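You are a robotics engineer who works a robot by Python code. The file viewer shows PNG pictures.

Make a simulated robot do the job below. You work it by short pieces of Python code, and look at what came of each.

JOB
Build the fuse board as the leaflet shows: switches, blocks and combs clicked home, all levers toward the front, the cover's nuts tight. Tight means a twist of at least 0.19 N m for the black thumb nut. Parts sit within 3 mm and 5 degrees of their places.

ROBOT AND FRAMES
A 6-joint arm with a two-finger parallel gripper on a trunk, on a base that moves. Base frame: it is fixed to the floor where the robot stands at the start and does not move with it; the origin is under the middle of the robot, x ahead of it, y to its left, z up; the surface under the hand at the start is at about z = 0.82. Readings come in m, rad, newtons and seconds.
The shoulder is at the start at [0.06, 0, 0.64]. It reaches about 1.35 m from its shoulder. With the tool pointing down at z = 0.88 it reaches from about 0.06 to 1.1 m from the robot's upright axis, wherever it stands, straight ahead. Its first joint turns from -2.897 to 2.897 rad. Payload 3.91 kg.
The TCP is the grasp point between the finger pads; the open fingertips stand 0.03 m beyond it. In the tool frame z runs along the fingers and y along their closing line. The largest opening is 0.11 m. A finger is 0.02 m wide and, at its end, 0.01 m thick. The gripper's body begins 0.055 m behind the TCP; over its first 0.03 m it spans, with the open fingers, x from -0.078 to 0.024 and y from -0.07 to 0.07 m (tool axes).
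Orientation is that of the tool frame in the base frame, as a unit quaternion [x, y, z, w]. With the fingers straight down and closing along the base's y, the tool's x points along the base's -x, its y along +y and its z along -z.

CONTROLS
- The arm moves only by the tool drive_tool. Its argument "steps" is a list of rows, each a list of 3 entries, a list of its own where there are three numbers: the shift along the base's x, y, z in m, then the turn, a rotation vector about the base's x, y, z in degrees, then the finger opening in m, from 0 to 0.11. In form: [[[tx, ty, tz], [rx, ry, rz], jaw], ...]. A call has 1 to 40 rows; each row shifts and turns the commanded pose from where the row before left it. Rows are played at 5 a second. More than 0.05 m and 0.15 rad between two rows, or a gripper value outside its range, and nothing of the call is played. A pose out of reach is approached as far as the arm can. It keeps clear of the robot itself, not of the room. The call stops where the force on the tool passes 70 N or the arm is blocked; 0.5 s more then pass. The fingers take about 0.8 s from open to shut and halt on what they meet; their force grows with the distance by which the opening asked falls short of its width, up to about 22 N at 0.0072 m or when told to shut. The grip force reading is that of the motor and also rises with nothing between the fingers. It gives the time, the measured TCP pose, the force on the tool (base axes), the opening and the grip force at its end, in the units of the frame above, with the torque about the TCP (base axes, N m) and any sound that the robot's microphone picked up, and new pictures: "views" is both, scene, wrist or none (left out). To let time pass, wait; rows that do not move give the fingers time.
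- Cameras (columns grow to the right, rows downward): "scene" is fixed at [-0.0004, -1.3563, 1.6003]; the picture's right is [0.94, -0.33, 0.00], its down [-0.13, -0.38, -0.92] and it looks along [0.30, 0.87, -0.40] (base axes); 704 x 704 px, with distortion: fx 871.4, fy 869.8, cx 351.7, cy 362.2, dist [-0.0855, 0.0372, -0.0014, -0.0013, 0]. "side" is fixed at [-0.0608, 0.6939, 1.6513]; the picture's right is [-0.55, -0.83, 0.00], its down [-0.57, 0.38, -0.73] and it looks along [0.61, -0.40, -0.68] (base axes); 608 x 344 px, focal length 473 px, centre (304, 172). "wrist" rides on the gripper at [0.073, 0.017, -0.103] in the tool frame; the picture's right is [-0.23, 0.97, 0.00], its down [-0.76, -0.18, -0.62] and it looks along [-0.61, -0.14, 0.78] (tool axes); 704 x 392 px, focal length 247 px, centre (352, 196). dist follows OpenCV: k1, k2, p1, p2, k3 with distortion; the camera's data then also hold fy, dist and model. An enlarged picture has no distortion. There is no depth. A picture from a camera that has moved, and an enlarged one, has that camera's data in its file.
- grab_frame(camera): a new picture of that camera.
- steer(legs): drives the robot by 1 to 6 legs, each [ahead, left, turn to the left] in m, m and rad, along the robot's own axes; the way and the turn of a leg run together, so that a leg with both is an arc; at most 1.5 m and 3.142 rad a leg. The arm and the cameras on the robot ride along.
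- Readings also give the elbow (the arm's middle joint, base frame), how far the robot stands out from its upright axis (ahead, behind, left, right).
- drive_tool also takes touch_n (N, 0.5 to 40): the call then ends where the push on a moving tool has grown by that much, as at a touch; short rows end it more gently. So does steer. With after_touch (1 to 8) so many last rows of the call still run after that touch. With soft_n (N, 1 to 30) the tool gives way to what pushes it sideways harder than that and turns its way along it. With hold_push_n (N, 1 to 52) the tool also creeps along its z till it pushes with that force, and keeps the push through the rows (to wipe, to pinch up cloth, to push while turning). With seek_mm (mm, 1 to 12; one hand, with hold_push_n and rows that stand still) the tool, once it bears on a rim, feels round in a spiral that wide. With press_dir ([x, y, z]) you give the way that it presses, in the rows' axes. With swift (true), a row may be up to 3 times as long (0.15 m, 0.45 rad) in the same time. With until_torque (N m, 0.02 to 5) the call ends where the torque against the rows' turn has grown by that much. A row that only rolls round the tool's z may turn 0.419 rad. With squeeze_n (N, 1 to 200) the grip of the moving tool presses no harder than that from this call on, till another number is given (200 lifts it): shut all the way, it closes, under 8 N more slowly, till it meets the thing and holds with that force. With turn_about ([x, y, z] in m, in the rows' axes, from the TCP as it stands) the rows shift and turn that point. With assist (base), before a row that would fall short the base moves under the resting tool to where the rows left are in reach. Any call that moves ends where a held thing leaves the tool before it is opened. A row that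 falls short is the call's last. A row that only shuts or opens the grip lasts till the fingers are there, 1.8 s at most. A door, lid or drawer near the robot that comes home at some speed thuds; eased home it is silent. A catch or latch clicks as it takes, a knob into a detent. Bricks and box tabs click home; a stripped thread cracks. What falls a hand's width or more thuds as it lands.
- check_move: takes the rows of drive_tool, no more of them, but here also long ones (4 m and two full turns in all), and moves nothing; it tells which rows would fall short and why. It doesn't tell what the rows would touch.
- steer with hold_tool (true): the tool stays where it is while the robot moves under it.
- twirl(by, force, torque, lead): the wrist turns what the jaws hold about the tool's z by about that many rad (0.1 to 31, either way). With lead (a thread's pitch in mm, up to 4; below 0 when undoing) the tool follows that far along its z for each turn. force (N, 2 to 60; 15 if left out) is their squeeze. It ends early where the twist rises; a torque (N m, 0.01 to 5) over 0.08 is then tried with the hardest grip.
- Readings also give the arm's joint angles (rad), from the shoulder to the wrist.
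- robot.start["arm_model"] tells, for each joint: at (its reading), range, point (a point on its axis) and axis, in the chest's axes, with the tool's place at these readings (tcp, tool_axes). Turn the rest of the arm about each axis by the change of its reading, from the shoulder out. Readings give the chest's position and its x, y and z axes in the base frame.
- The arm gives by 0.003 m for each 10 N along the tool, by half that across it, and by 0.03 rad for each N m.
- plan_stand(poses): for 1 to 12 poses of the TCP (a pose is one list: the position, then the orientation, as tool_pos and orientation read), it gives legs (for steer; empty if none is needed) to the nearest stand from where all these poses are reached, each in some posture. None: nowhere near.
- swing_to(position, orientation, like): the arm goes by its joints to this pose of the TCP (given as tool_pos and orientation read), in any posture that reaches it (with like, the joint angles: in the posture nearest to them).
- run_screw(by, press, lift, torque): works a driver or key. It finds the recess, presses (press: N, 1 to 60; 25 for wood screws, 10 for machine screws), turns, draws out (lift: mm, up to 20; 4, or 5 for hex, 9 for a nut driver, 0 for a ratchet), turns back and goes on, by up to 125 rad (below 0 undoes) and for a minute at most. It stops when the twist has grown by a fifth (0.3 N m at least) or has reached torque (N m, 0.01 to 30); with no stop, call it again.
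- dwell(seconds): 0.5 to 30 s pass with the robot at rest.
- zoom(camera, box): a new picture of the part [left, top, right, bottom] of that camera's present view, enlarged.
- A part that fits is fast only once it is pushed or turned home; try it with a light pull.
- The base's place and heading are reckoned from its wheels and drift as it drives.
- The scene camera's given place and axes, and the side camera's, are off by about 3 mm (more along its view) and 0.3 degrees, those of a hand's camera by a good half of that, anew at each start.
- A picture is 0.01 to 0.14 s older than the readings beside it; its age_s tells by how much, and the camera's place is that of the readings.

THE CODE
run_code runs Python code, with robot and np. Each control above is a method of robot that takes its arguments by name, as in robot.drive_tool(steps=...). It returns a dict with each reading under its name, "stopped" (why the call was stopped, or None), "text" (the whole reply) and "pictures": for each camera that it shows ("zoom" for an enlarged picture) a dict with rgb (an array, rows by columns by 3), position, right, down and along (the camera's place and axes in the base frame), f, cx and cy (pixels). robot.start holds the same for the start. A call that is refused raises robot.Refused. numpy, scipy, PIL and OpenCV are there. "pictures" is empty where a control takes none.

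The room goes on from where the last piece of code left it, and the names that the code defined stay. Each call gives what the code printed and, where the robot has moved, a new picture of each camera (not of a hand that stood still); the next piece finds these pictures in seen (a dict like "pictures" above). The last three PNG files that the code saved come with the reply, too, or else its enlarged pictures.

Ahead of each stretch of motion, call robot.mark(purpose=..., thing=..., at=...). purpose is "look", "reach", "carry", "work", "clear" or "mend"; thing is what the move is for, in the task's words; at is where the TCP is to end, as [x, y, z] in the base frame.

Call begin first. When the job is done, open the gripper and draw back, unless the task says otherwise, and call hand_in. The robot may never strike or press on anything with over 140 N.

Request:
begin()

```text
The code runs in /workdir/runs/start0.
clock: 0.0
tool_pos: [0.5724, 0.2349, 1.1313]
orientation: [0.001, 1.0, -0.001, -0.001]
force: [-0.5, 0.4, 0.8]
moment: [0.01, -0.02, 0.04]
grip_width: 0.1101
finger_force: 0.1
joint angles: [-0.431, -0.044, 0.0, 1.508, -0.002, 1.676, 0.431]
elbow: [0.0794, 0.0093, 1.2343]
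robot x, y, heading: [0.001, 0.0007, 0.004]
stands out: [0.694, 0.305, 0.305, 0.305]
chest position: [0.0618, 0.0009, 0.639]
chest axes: [[1.0, 0.0, -0.0026], [0.0, 1.0, -0.0008], [0.0026, 0.0008, 1.0]]
at 0 s; pictures: scene, wrist, side
```

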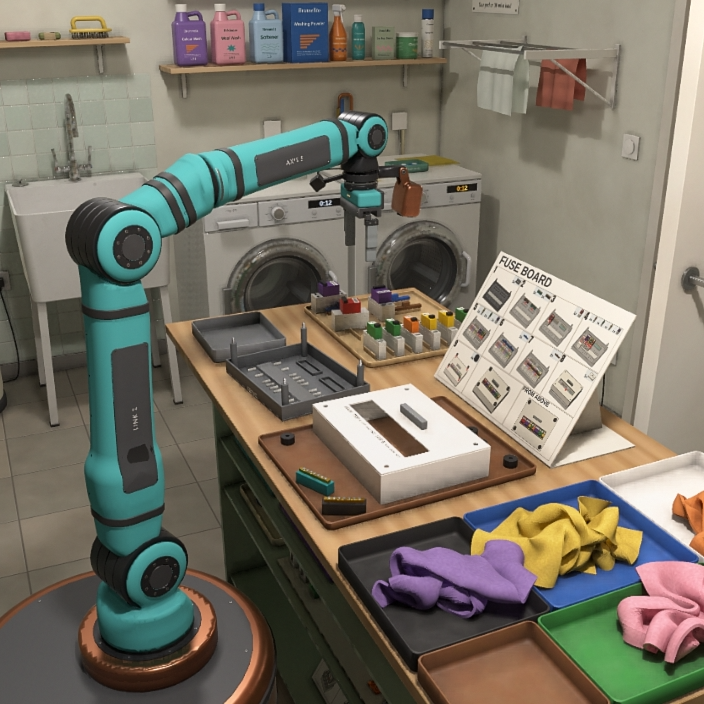

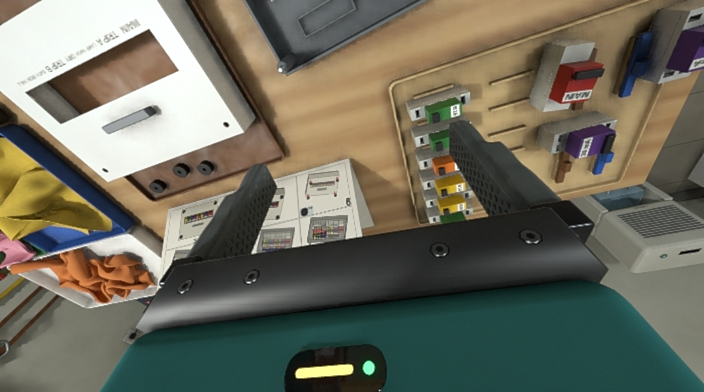

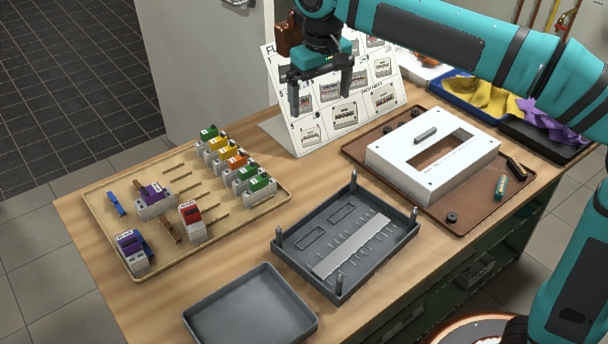

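```python
from PIL import Image
import cv2
def Z(cam, box, name):
    r = robot.zoom(camera=cam, box=box)
    p = r['pictures']['zoom']
    Image.fromarray(p['rgb']).save(name)
    return p
p=Z('scene',[425,240,645,470],'a.png'); print(p['rgb'].shape, {k:v for k,v in p.items() if k!='rgb'})
p=Z('scene',[470,250,580,360],'b.png')
p=Z('scene',[535,280,645,390],'c.png')
print(robot.start.keys()); print(robot.start['arm_model'])
```

```text
(704, 704, 3) {'position': array([-4.0000e-04, -1.3563e+00,  1.6003e+00]), 'right': array([ 0.944 , -0.3299,  0.    ]), 'down': array([-0.1317, -0.3768, -0.9169]), 'along': array([ 0.3025,  0.8656, -0.3991]), 'f': 2631.3, 'cx': -207.4, 'cy': 373.3, 'age_s': 0.035}
dict_keys(['stopped', 'text', 'clock', 'tool_pos', 'orientation', 'force', 'moment', 'grip_width', 'finger_force', 'joint angles', 'elbow', 'robot x, y, heading', 'stands out', 'chest position', 'chest axes', 'pictures', 'arm_model'])
{'at': [-0.4311, -0.04276, 0.0, 1.50727, -0.00087, 1.67552, 0.43075], 'range': [[-2.86234, 2.86234], [-1.46608, 2.05949], [0.0, 0.0], [0.03491, 2.56563], [-2.86234, 2.86234], [-2.00713, 2.00713], [-3.00197, 3.00197]], 'point': [[-0.0013, -0.0004, -0.1493], [-0.0017, -0.0005, 0.0007], [-0.0091, -0.0038, 0.1783], [0.0157, 0.0078, 0.595], [0.1693, 0.0784, 0.66], [0.5053, 0.233, 0.7005], [0.5056, 0.233, 0.6305]], 'axis': [[0.0026, 0.0008, -1.0], [-0.4178, 0.9085, -0.0004], [0.0, 0.0, 0.0], [-0.4178, 0.9085, -0.0004], [0.9031, 0.4154, 0.1088], [-0.4177, 0.9086, -0.0013], [0.0044, 0.0005, -1.0]], 'slides': [False, False, False, False, False, False, False], 'tcp': [0.5062, 0.2331, 0.4955], 'tool_axes': [[-1.0, -0.0002, -0.0044], [-0.0002, 1.0, 0.0005], [0.0044, 0.0005, -1.0]]}
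at 0 s; pictures: a.png, b.png, c.png
```

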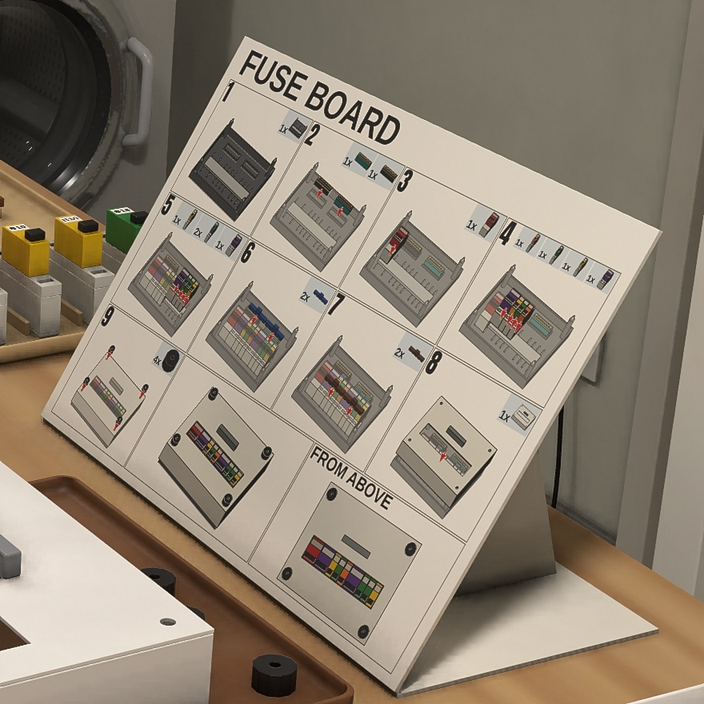

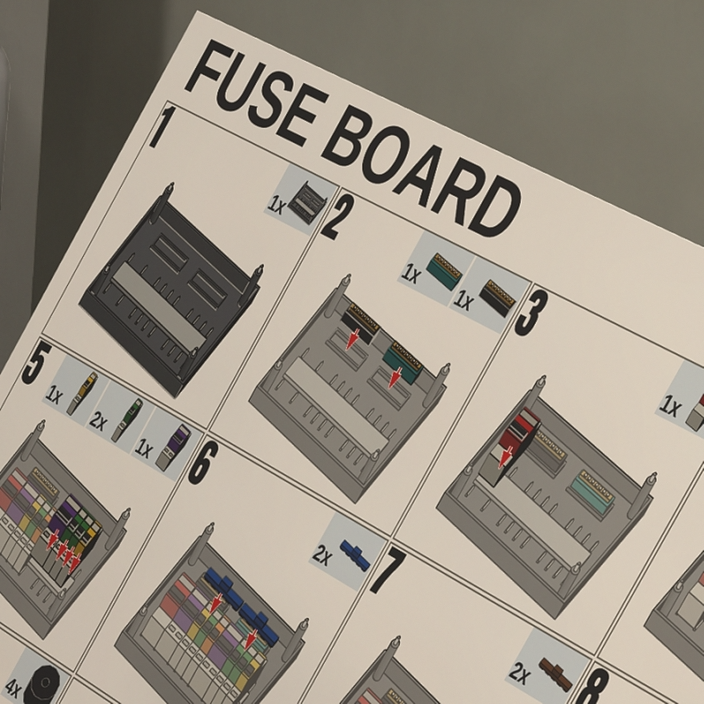

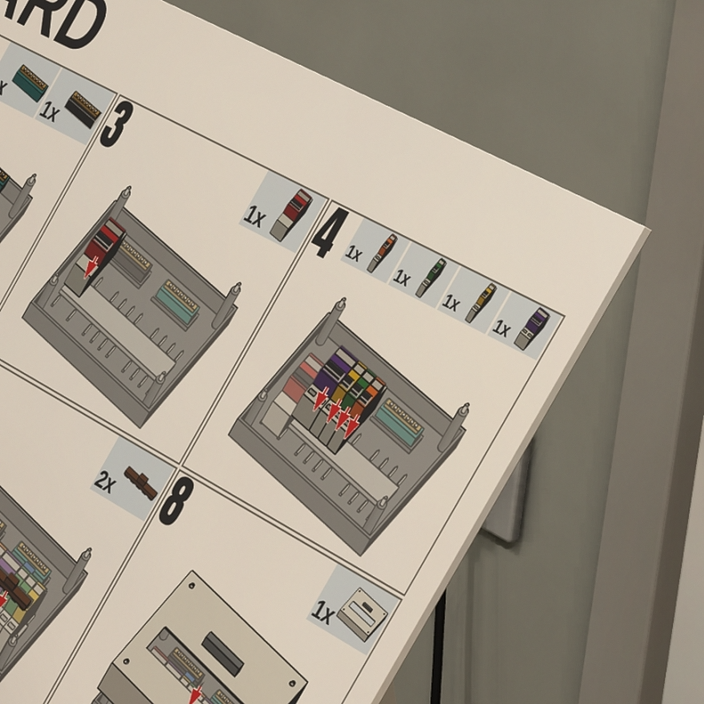

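```python
pa=robot.zoom(camera='scene',box=[425,240,645,470])['pictures']['zoom']
def nrm(p,uv):
    uv=np.asarray(uv,float); return (uv-[p['cx'],p['cy']])/p['f']
cn=nrm(pa,[[246,37],[662,232],[398,694],[42,420]])
W,H=2800,2400
Hn=cv2.getPerspectiveTransform(np.float32([[0,0],[W,0],[W,H],[0,H]]),np.float32(cn))
acc=np.zeros((H,W,3),np.float32); wt=np.zeros((H,W),np.float32)
for x in range(425,640,65):
  for y in range(240,470,65):
    p=robot.zoom(camera='scene',box=[x,y,min(x+90,704),y+90])['pictures']['zoom']
    K=np.array([[p['f'],0,p['cx']],[0,p['f'],p['cy']],[0,0,1]])
    M=K@Hn
    im=cv2.warpPerspective(p['rgb'].astype(np.float32),M,(W,H),flags=cv2.INTER_CUBIC|cv2.WARP_INVERSE_MAP)
    m=np.zeros(p['rgb'].shape[:2],np.float32); m[6:-6,6:-6]=1
    m=cv2.warpPerspective(m,M,(W,H),flags=cv2.INTER_NEAREST|cv2.WARP_INVERSE_MAP)
    acc+=im*m[...,None]; wt+=m
leaf=np.clip(acc/np.maximum(wt,1e-3)[...,None],0,255).astype(np.uint8)
Image.fromarray(leaf[200:1000,0:1420]).save('a.png')
Image.fromarray(leaf[200:1000,1380:2800]).save('b.png')
Image.fromarray(leaf[930:1700,0:1420]).save('c.png')
```

```text
at 0 s; pictures: a.png, b.png, c.png
```

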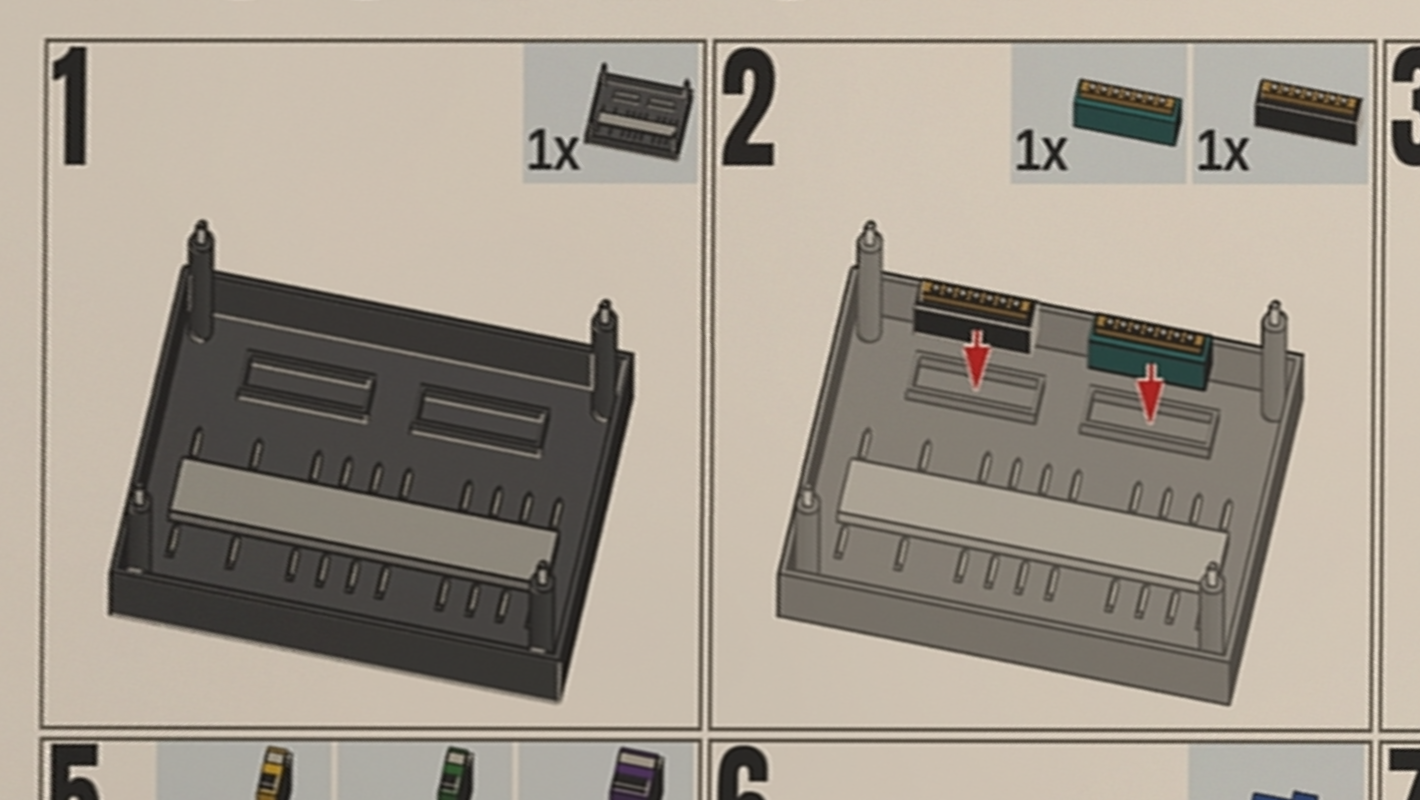

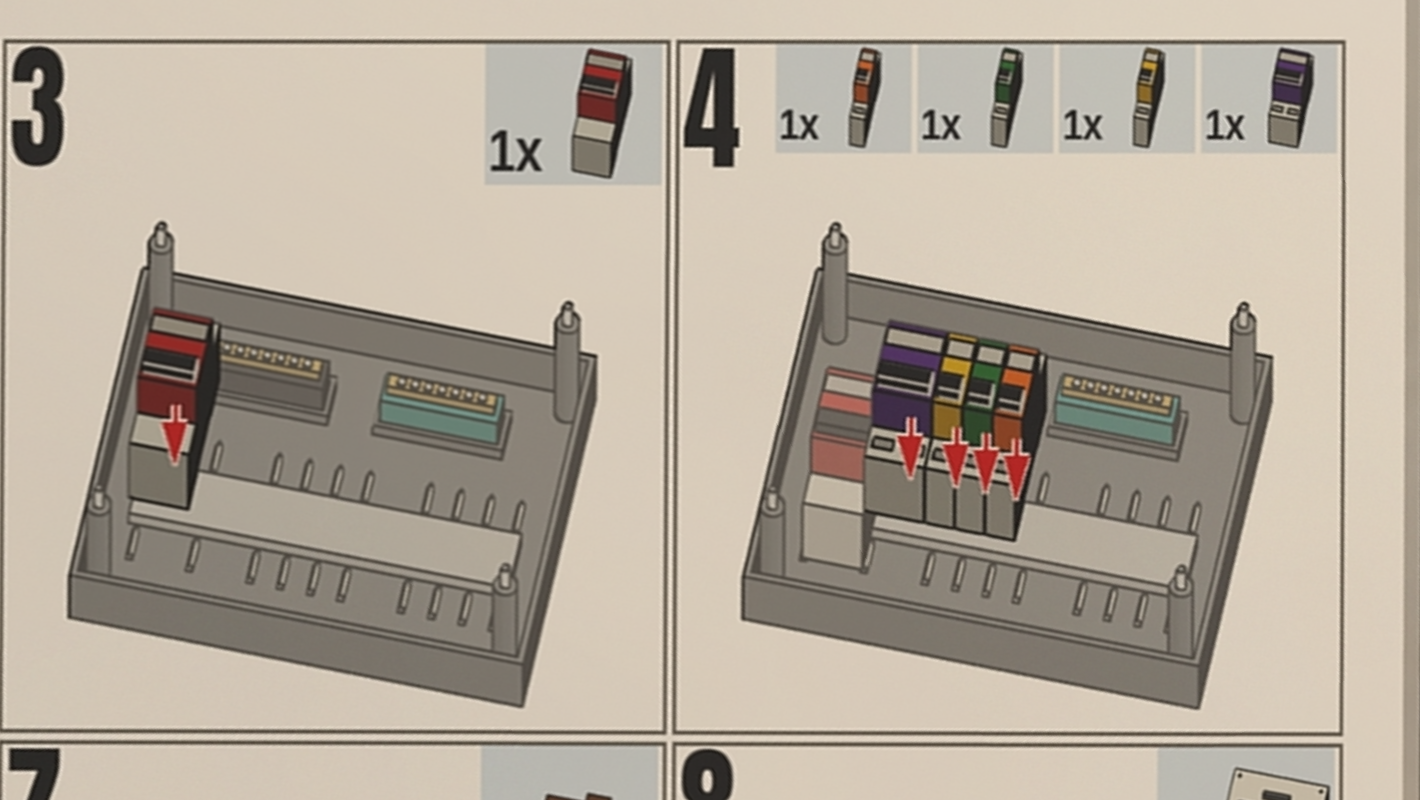

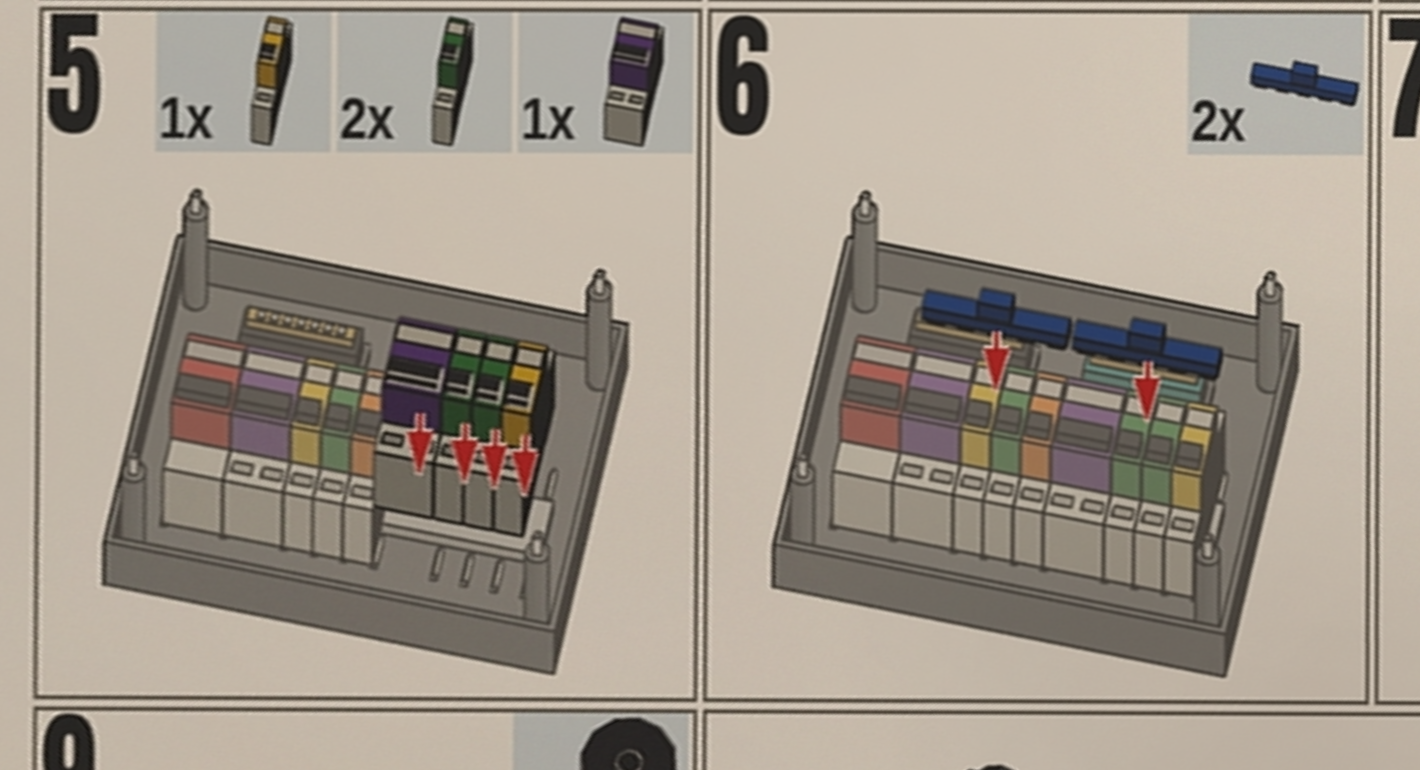

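```python
Image.fromarray(leaf[930:1700,1380:2800]).save('a.png')
Image.fromarray(leaf[1600:2400,0:1750]).save('b.png')
Image.fromarray(leaf[1600:2400,1650:2800]).save('c.png')
```

```text
at 0 s; pictures: a.png, b.png, c.png
```

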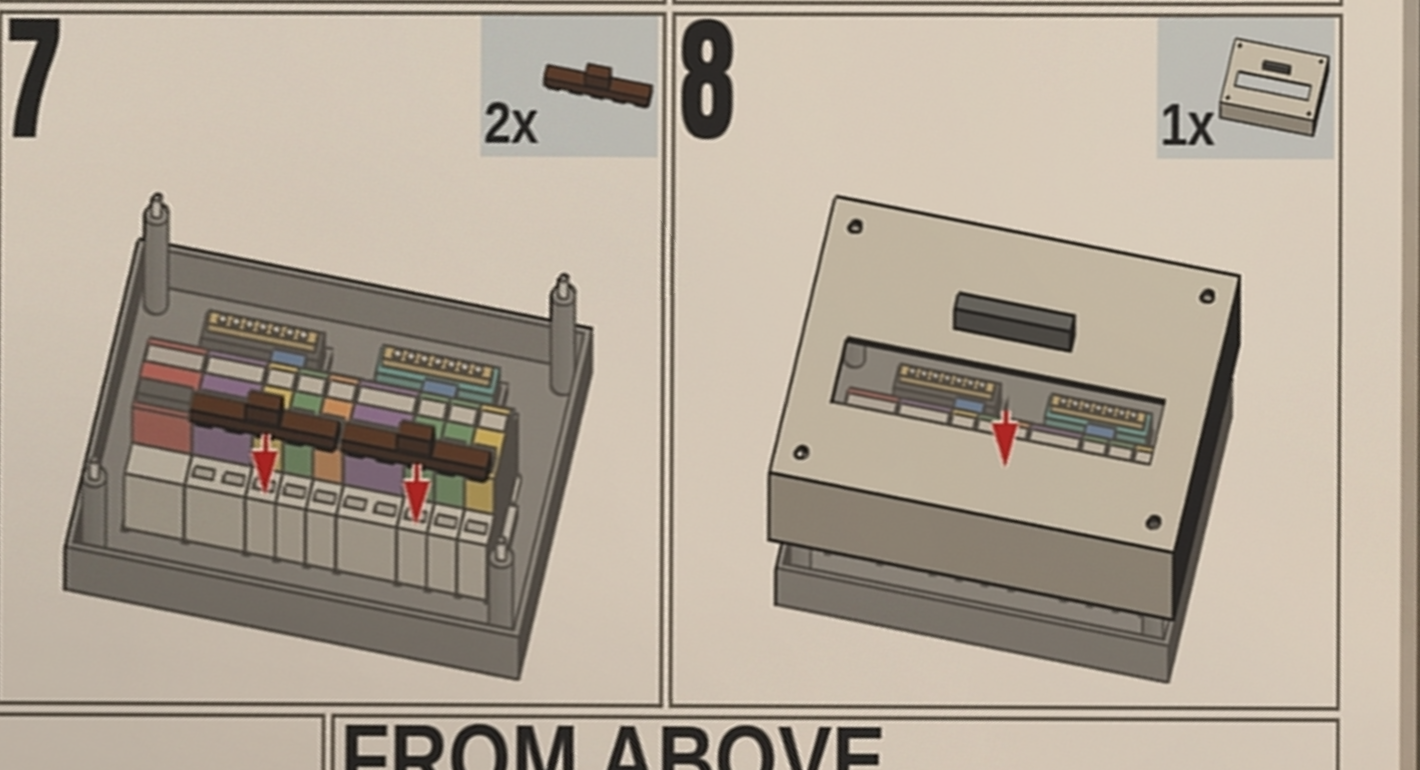

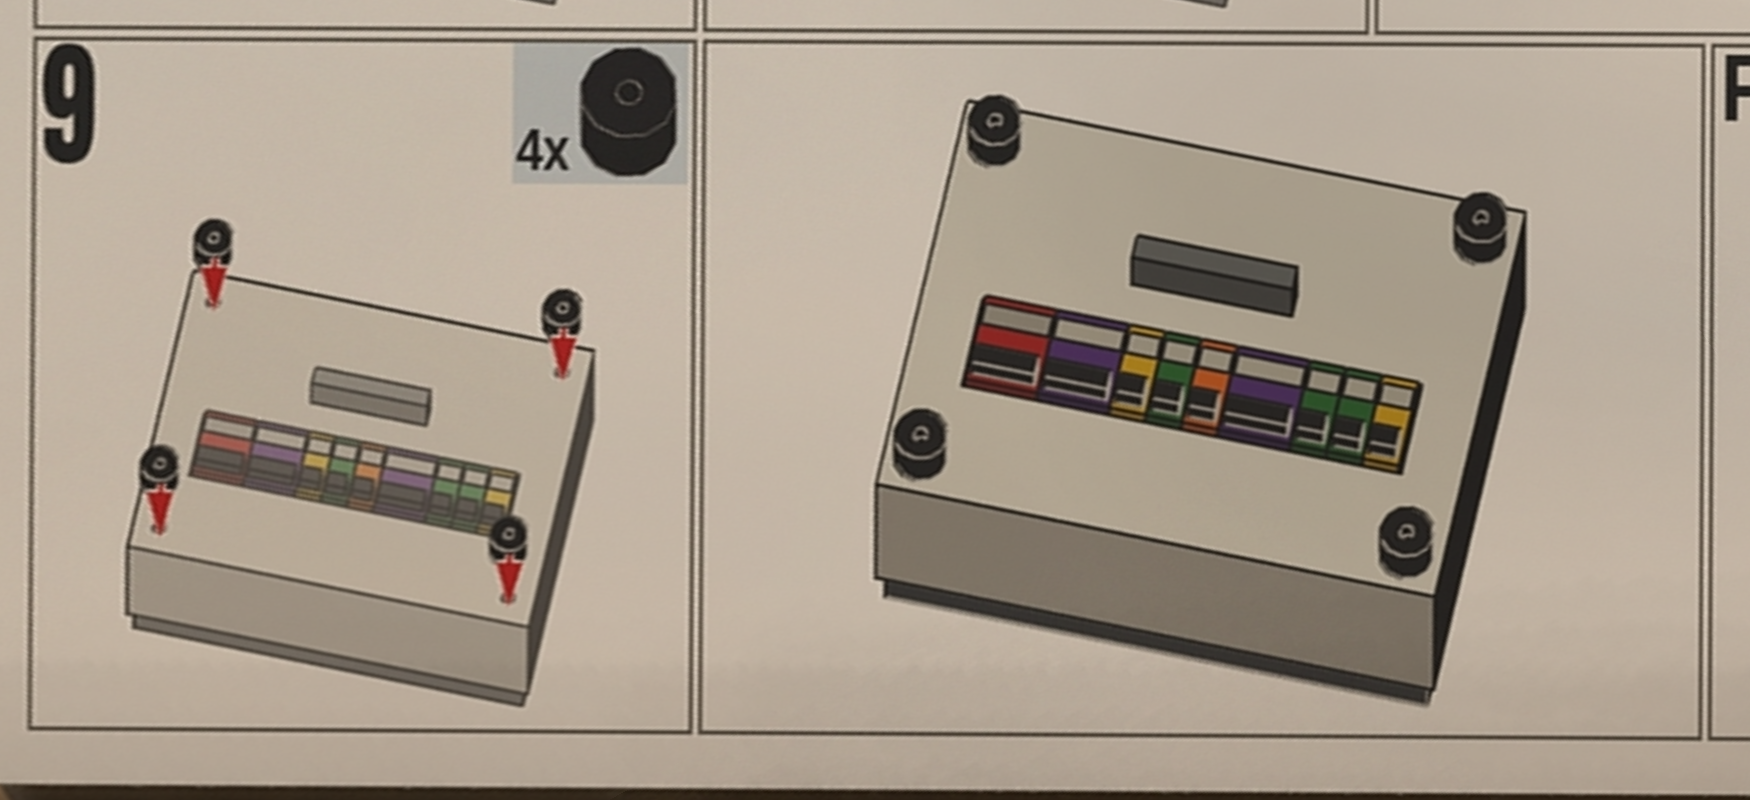

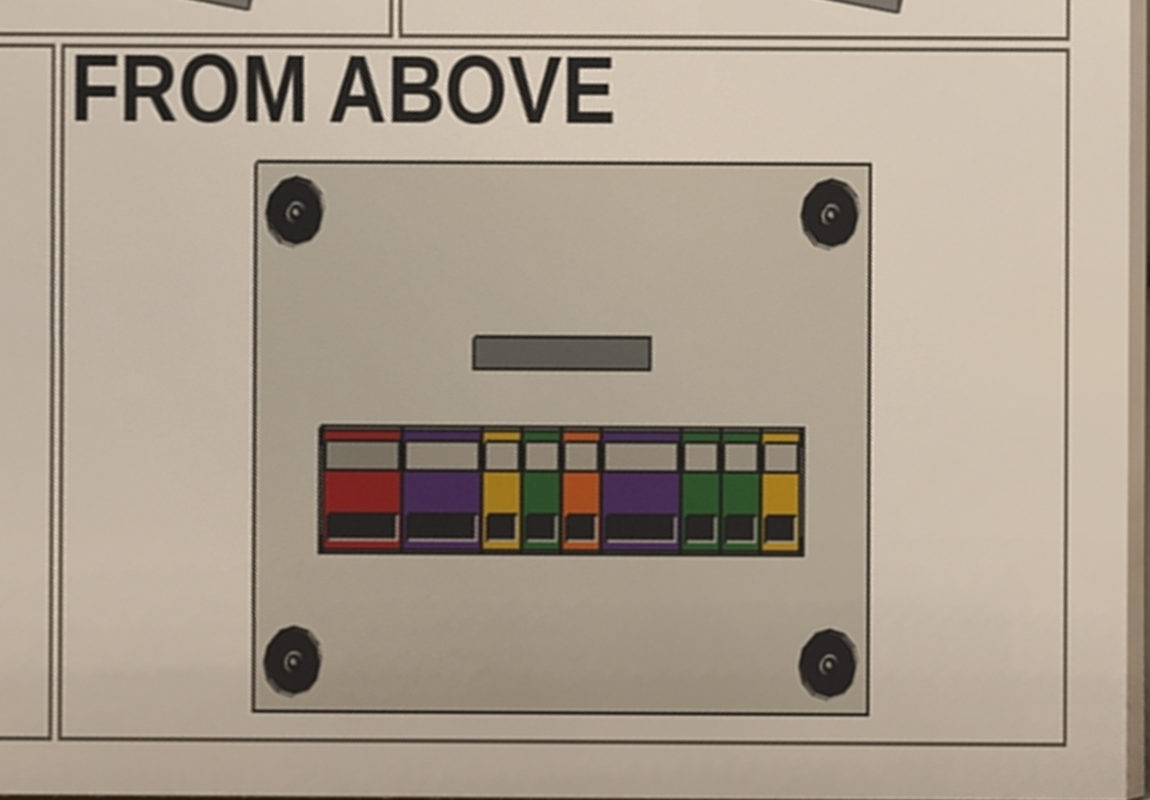

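```python
P={}
P['s_tray']=Z('scene',[295,240,475,380],'a.png')
P['d_tray']=Z('side',[70,110,300,300],'b.png')
P['d_base']=Z('side',[260,160,430,315],'c.png')
for k in P: print(k,P[k]['rgb'].shape,P[k]['f'],P[k]['cx'],P[k]['cy'])
```

```text
s_tray (704, 704, 3) 3398.9 221.2 556.6
d_tray (344, 608, 3) 855.6 519.5 112.3
d_base (344, 608, 3) 1048.8 213.0 26.6
at 0 s; pictures: a.png, b.png, c.png
```

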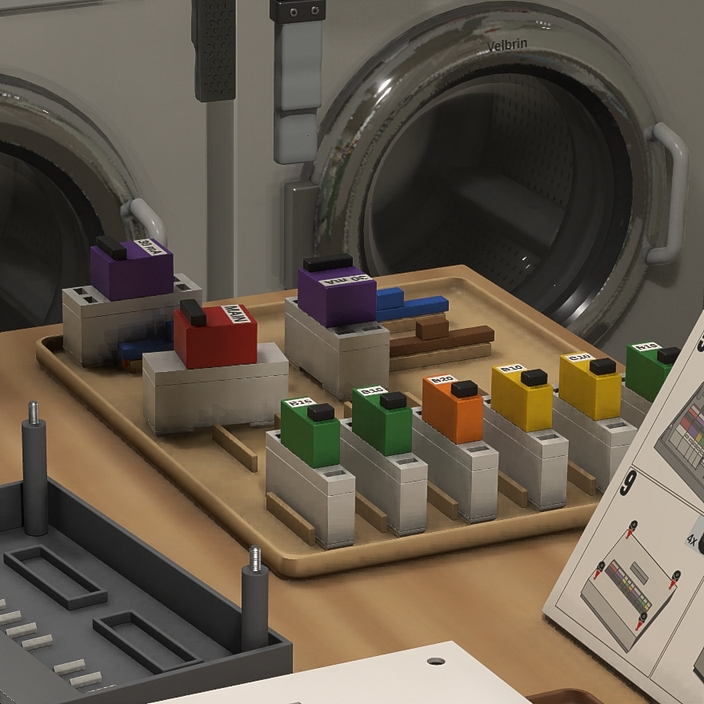

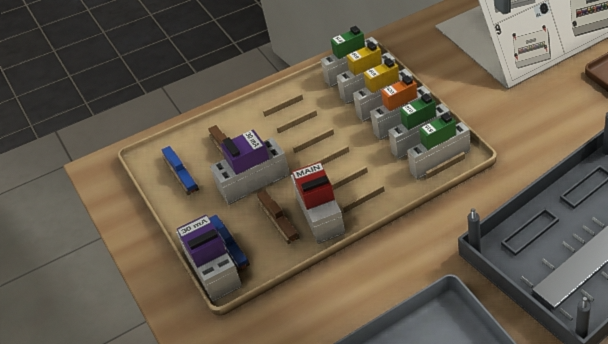

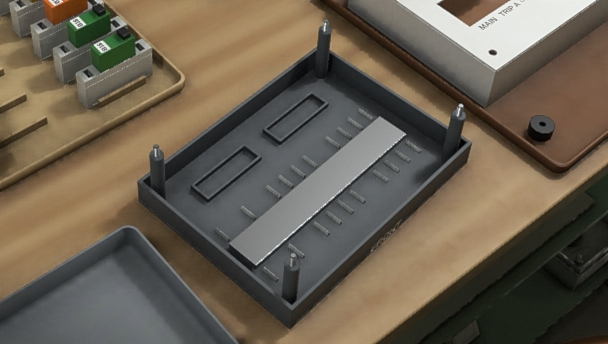

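```python
P['s_base']=Z('scene',[220,295,380,435],'a.png')
P['s_cover']=Z('scene',[250,350,545,550],'b.png')
P['d_cover']=Z('side',[335,90,545,250],'c.png')
for k in P: print(k,P[k]['rgb'].shape,P[k]['f'],P[k]['cx'],P[k]['cy'])
```

```text
s_tray (704, 704, 3) 3398.9 221.2 556.6
d_tray (344, 608, 3) 855.6 519.5 112.3
d_base (344, 608, 3) 1048.8 213.0 26.6
s_base (704, 704, 3) 3826.2 579.5 339.4
s_cover (704, 704, 3) 2063.0 241.7 141.5
d_cover (344, 608, 3) 1016.0 11.6 176.3
at 0 s; pictures: a.png, b.png, c.png
```

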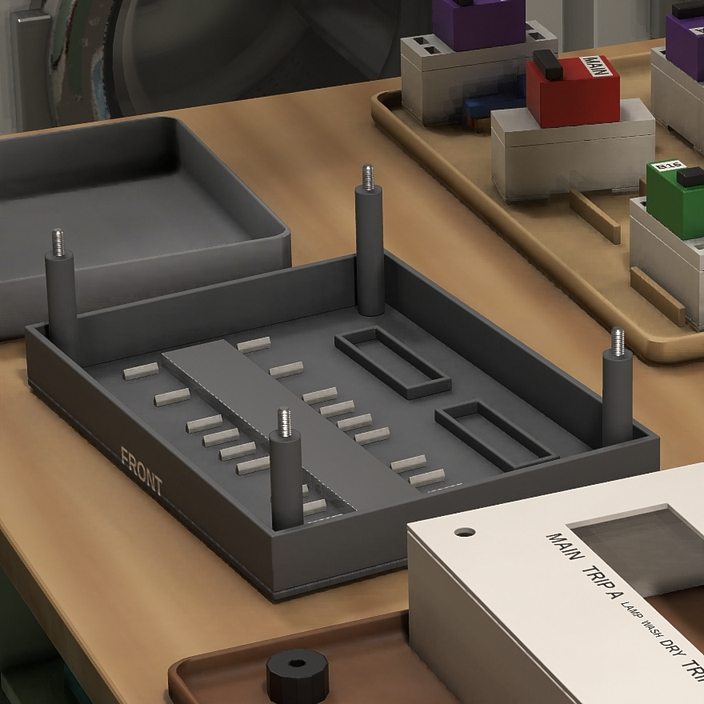

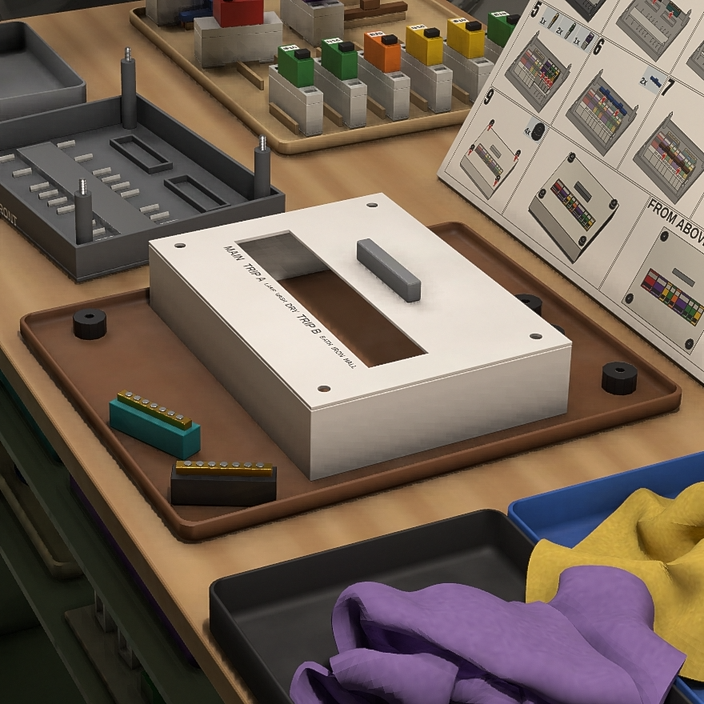

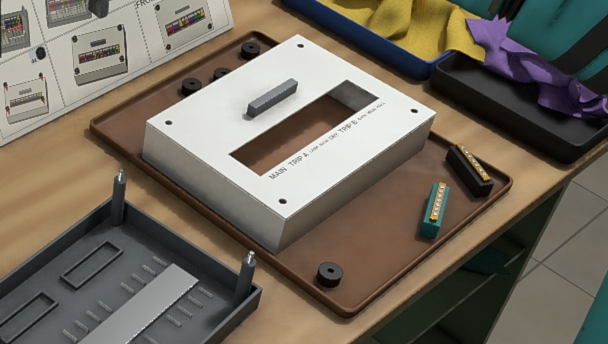

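```python
from scipy.spatial.transform import Rotation as Rot
from scipy.optimize import least_squares
from PIL import ImageDraw
import pickle, os
np.set_printoptions(precision=4,suppress=True,linewidth=160)
SZ={'scene':(704,704),'side':(608,344),'wrist':(704,392)}
def mosaic(cam,box,mag=6):
    W0,H0=SZ[cam]; tw,th=int(W0/mag),int(H0/mag)
    x0,y0,x1,y1=box
    nx=max(1,int(np.ceil((x1-x0-tw)/(tw*0.88)))+1); ny=max(1,int(np.ceil((y1-y0-th)/(th*0.85)))+1)
    tiles=[]
    for x in np.linspace(x0,max(x0,x1-tw),nx):
        for y in np.linspace(y0,max(y0,y1-th),ny):
            xx=int(min(round(x),W0-tw)); yy=int(min(round(y),H0-th))
            tiles.append(robot.zoom(camera=cam,box=[xx,yy,xx+tw,yy+th])['pictures']['zoom'])
    f=float(np.median([t['f'] for t in tiles]))
    lo=np.min([[-t['cx']/t['f'],-t['cy']/t['f']] for t in tiles],0); hi=np.max([[(W0-t['cx'])/t['f'],(H0-t['cy'])/t['f']] for t in tiles],0)
    cx,cy=-lo*f; W,H=((hi-lo)*f).astype(int)
    acc=np.zeros((H,W,3),np.float32); wt=np.zeros((H,W),np.float32)
    for t in tiles:
        s=f/t['f']
        # continuous coords (pixel centre = index+0.5)
        M=np.array([[s,0,cx-s*t['cx']+0.5*s-0.5],[0,s,cy-s*t['cy']+0.5*s-0.5]])
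        m=np.zeros((H0,W0),np.float32); m[2:-2,2:-2]=1
        m=cv2.warpAffine(m,M,(W,H),flags=cv2.INTER_NEAREST)
        acc+=cv2.warpAffine(t['rgb'].astype(np.float32),M,(W,H),flags=cv2.INTER_CUBIC)*m[...,None]; wt+=m
    p={k:np.array(tiles[0][k]) for k in ['position','right','down','along']}
    p.update(f=f,cx=cx,cy=cy,cam=cam,rgb=np.clip(acc/np.maximum(wt,1e-3)[...,None],0,255).astype(np.uint8))
    return p
M={}
M['s0']=mosaic('scene',[185,105,545,545])
M['d0']=mosaic('side',[70,30,545,330])
M['w0']=mosaic('wrist',[0,0,704,260],mag=4)
for k in M: print(k,M[k]['rgb'].shape,M[k]['f'],M[k]['cx'],M[k]['cy'],M[k]['position'],M[k]['right'],M[k]['down'],M[k]['along'])
Image.fromarray(M['w0']['rgb'][:,1400:]).save('a.png')
Image.fromarray(M['w0']['rgb'][:,:1500]).save('b.png')
Image.fromarray(M['d0']['rgb'][450:1600,:1400]).save('c.png')
print(robot.start['tool_pos'],robot.start['orientation'])
```

```text
s0 (2654, 2171, 3) 5194.35 1004.2611800699302 1551.8142142815373 [-0.0004 -1.3563  1.6003] [ 0.944  -0.3299  0.    ] [-0.1317 -0.3768 -0.9169] [ 0.3025  0.8656 -0.3991]
d0 (1806, 2859, 3) 2844.8 1408.6 855.2 [-0.0608  0.6939  1.6513] [-0.5519 -0.8339  0.    ] [-0.5708  0.3777 -0.7291] [ 0.608  -0.4023 -0.6844]
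w0 (1040, 2816, 3) 989.6 1408.0 784.0 [0.5003 0.2513 1.2336] [ 0.2259  0.9742 -0.0014] [ 0.7623 -0.1759  0.6229] [ 0.6065 -0.1418 -0.7824]
[0.5724, 0.2349, 1.1313] [0.001, 1.0, -0.001, -0.001]
at 0 s; pictures: a.png, b.png, c.png
```

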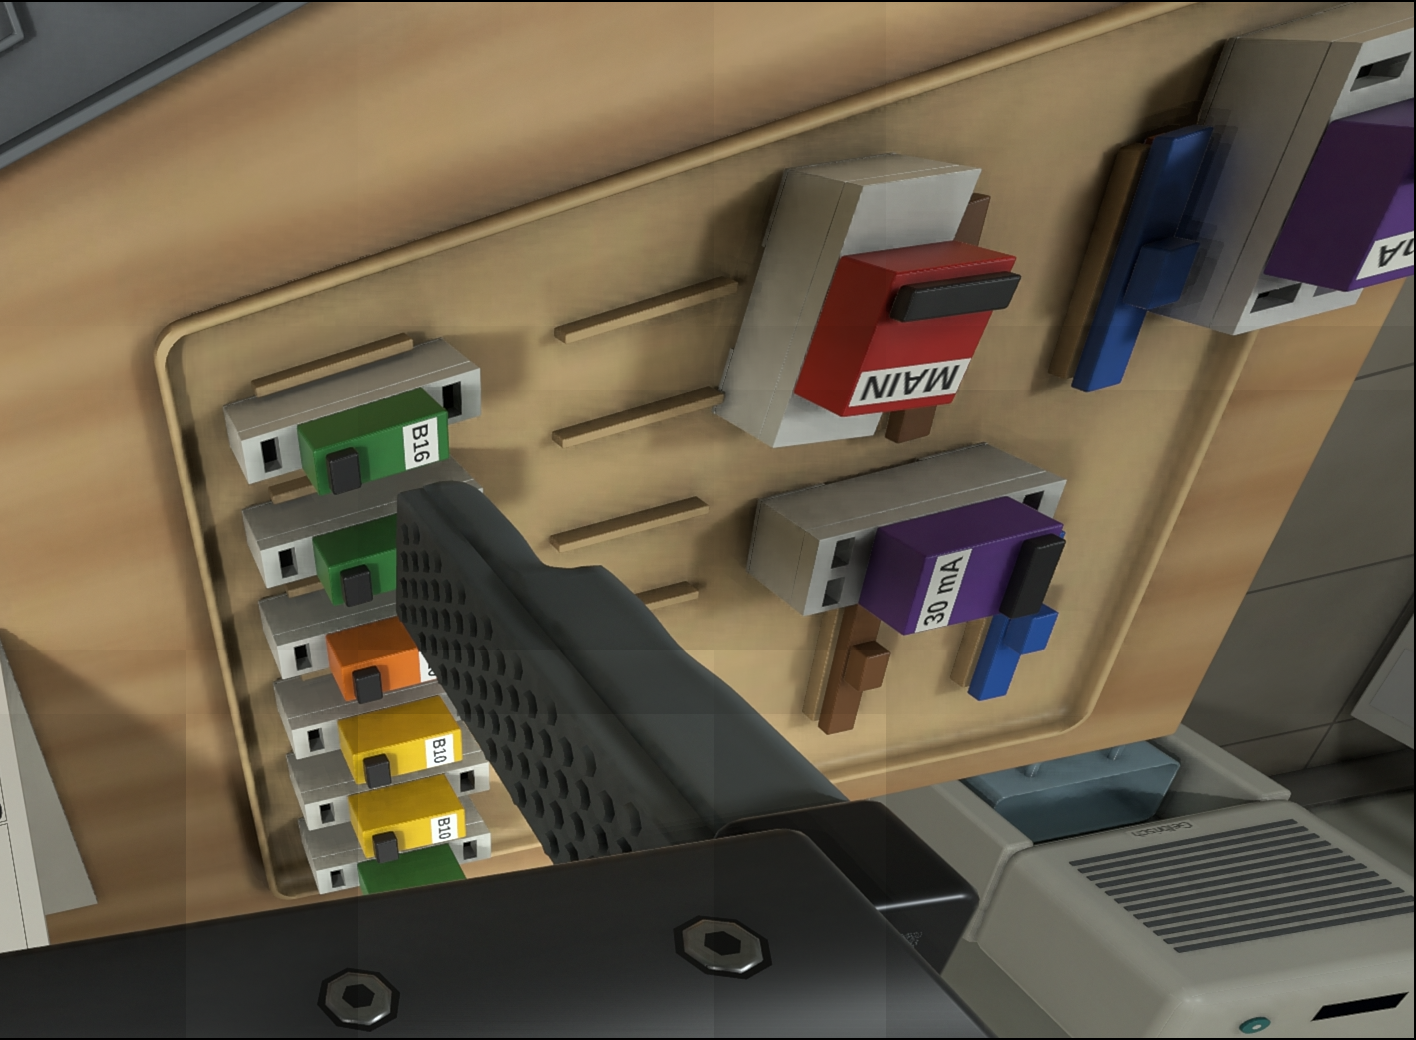

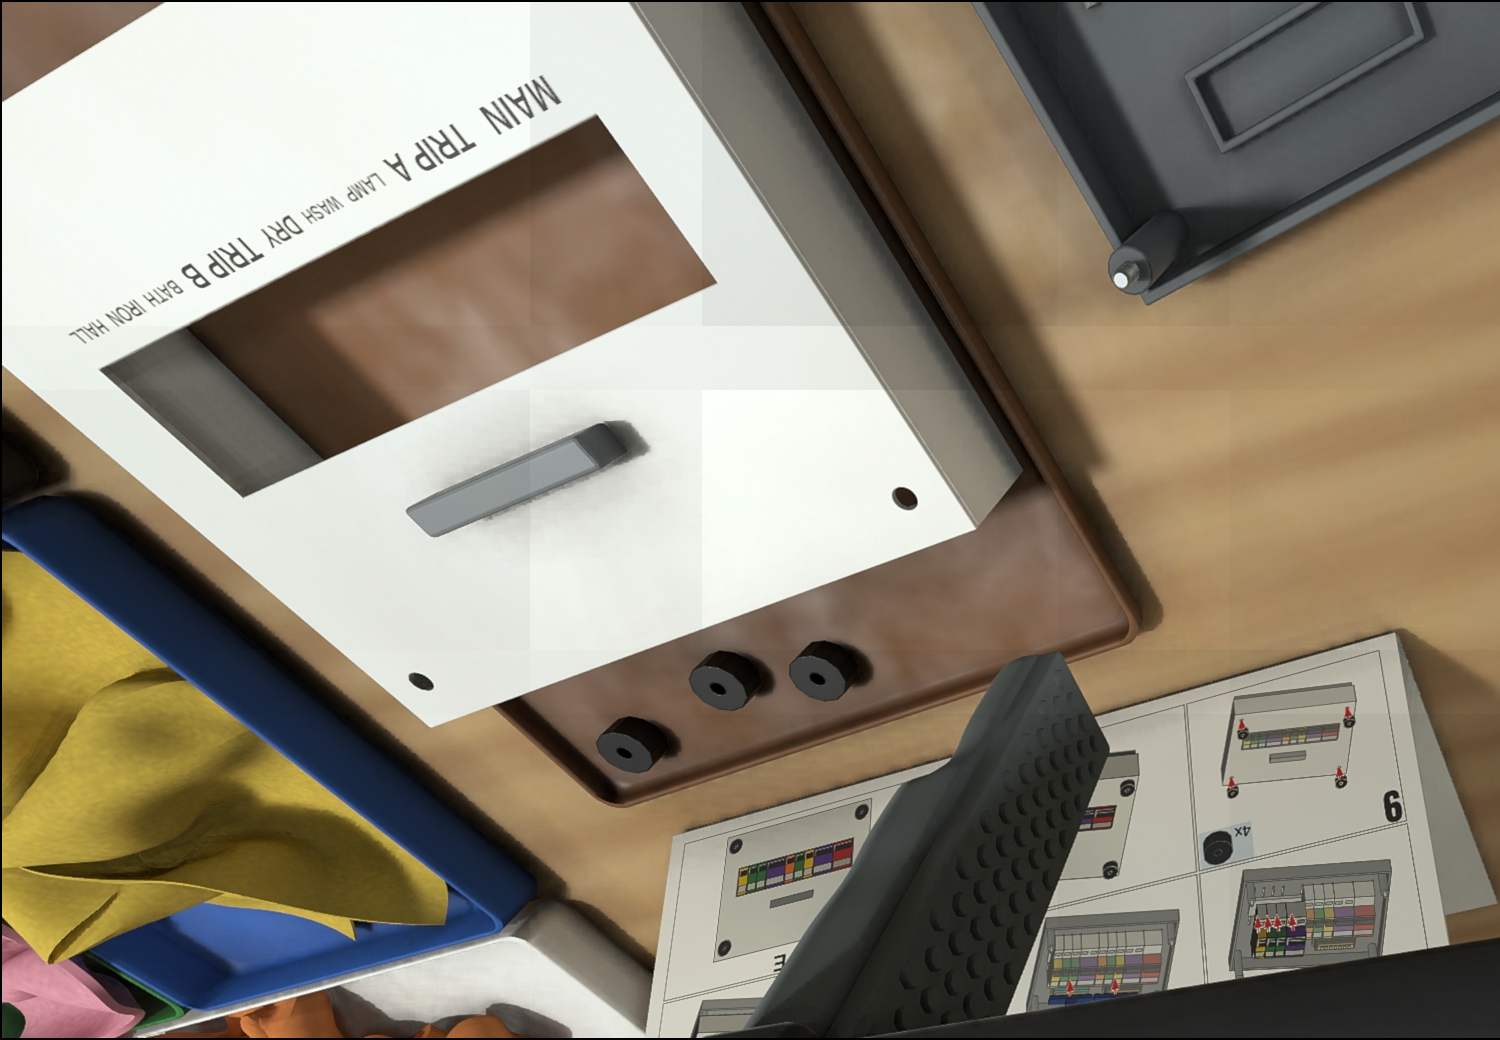

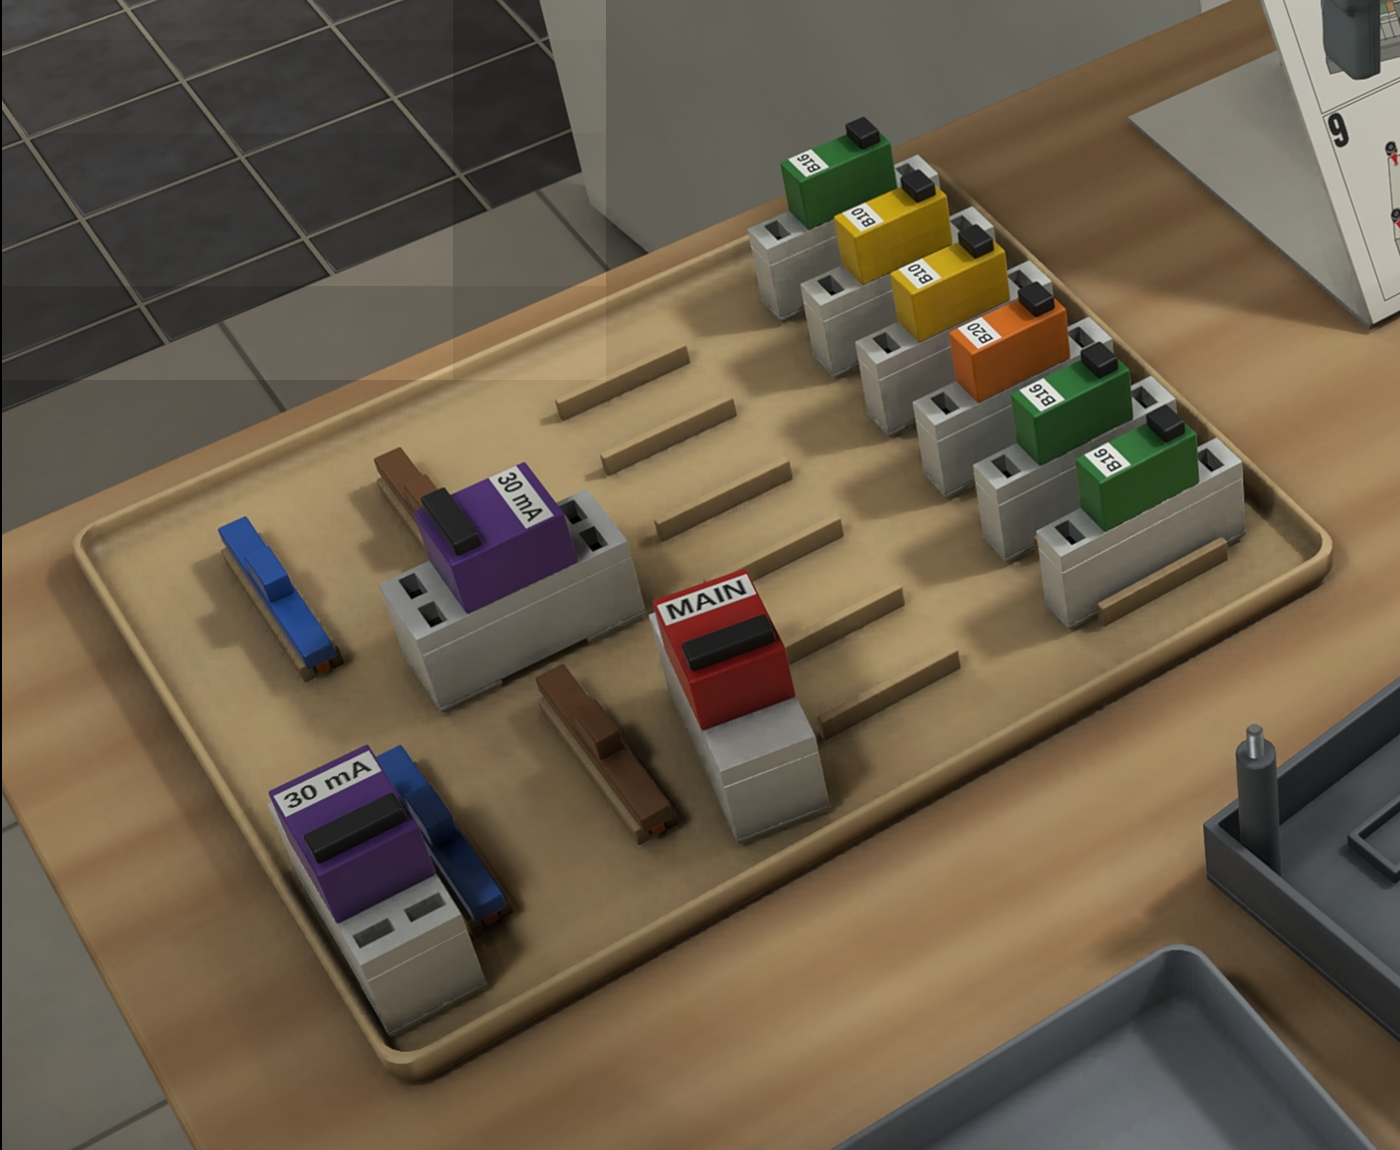

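```python
def crop(p,box,name,s=1,pts=None,lines=None,grid=100,gamma=1.0):
    x0,y0,x1,y1=[int(v) for v in box]
    a=p['rgb']
    if gamma!=1: a=(255*(a/255.)**gamma).astype(np.uint8)
    im=Image.fromarray(a).crop((x0,y0,x1,y1)).resize((int((x1-x0)*s),int((y1-y0)*s)),Image.BICUBIC)
    d=ImageDraw.Draw(im)
    if grid:
        for x in range((x0//grid+1)*grid,x1,grid): d.line([((x-x0)*s,0),((x-x0)*s,8)],fill=(0,255,255)); d.text(((x-x0)*s+2,8),str(x),fill=(0,255,255))
        for y in range((y0//grid+1)*grid,y1,grid): d.line([(0,(y-y0)*s),(8,(y-y0)*s)],fill=(0,255,255)); d.text((10,(y-y0)*s-5),str(y),fill=(0,255,255))
    if pts is not None:
        for u,v in pts:
            X,Y=(u-x0)*s,(v-y0)*s; d.line([(X-5,Y),(X+5,Y)],fill=(255,0,255)); d.line([(X,Y-5),(X,Y+5)],fill=(255,0,255))
    if lines is not None:
        for L in lines:
            d.line([((u-x0)*s,(v-y0)*s) for u,v in L],fill=(255,0,255))
    if name: im.save(name)
    return im
crop(M['d0'],[1100,750,2200,1700],'a.png',gamma=0.7)
crop(M['s0'],[200,1100,1200,1950],'b.png',gamma=0.7)
crop(M['d0'],[1600,350,2859,1300],'c.png')
```

```text
at 0 s; pictures: a.png, b.png, c.png
```

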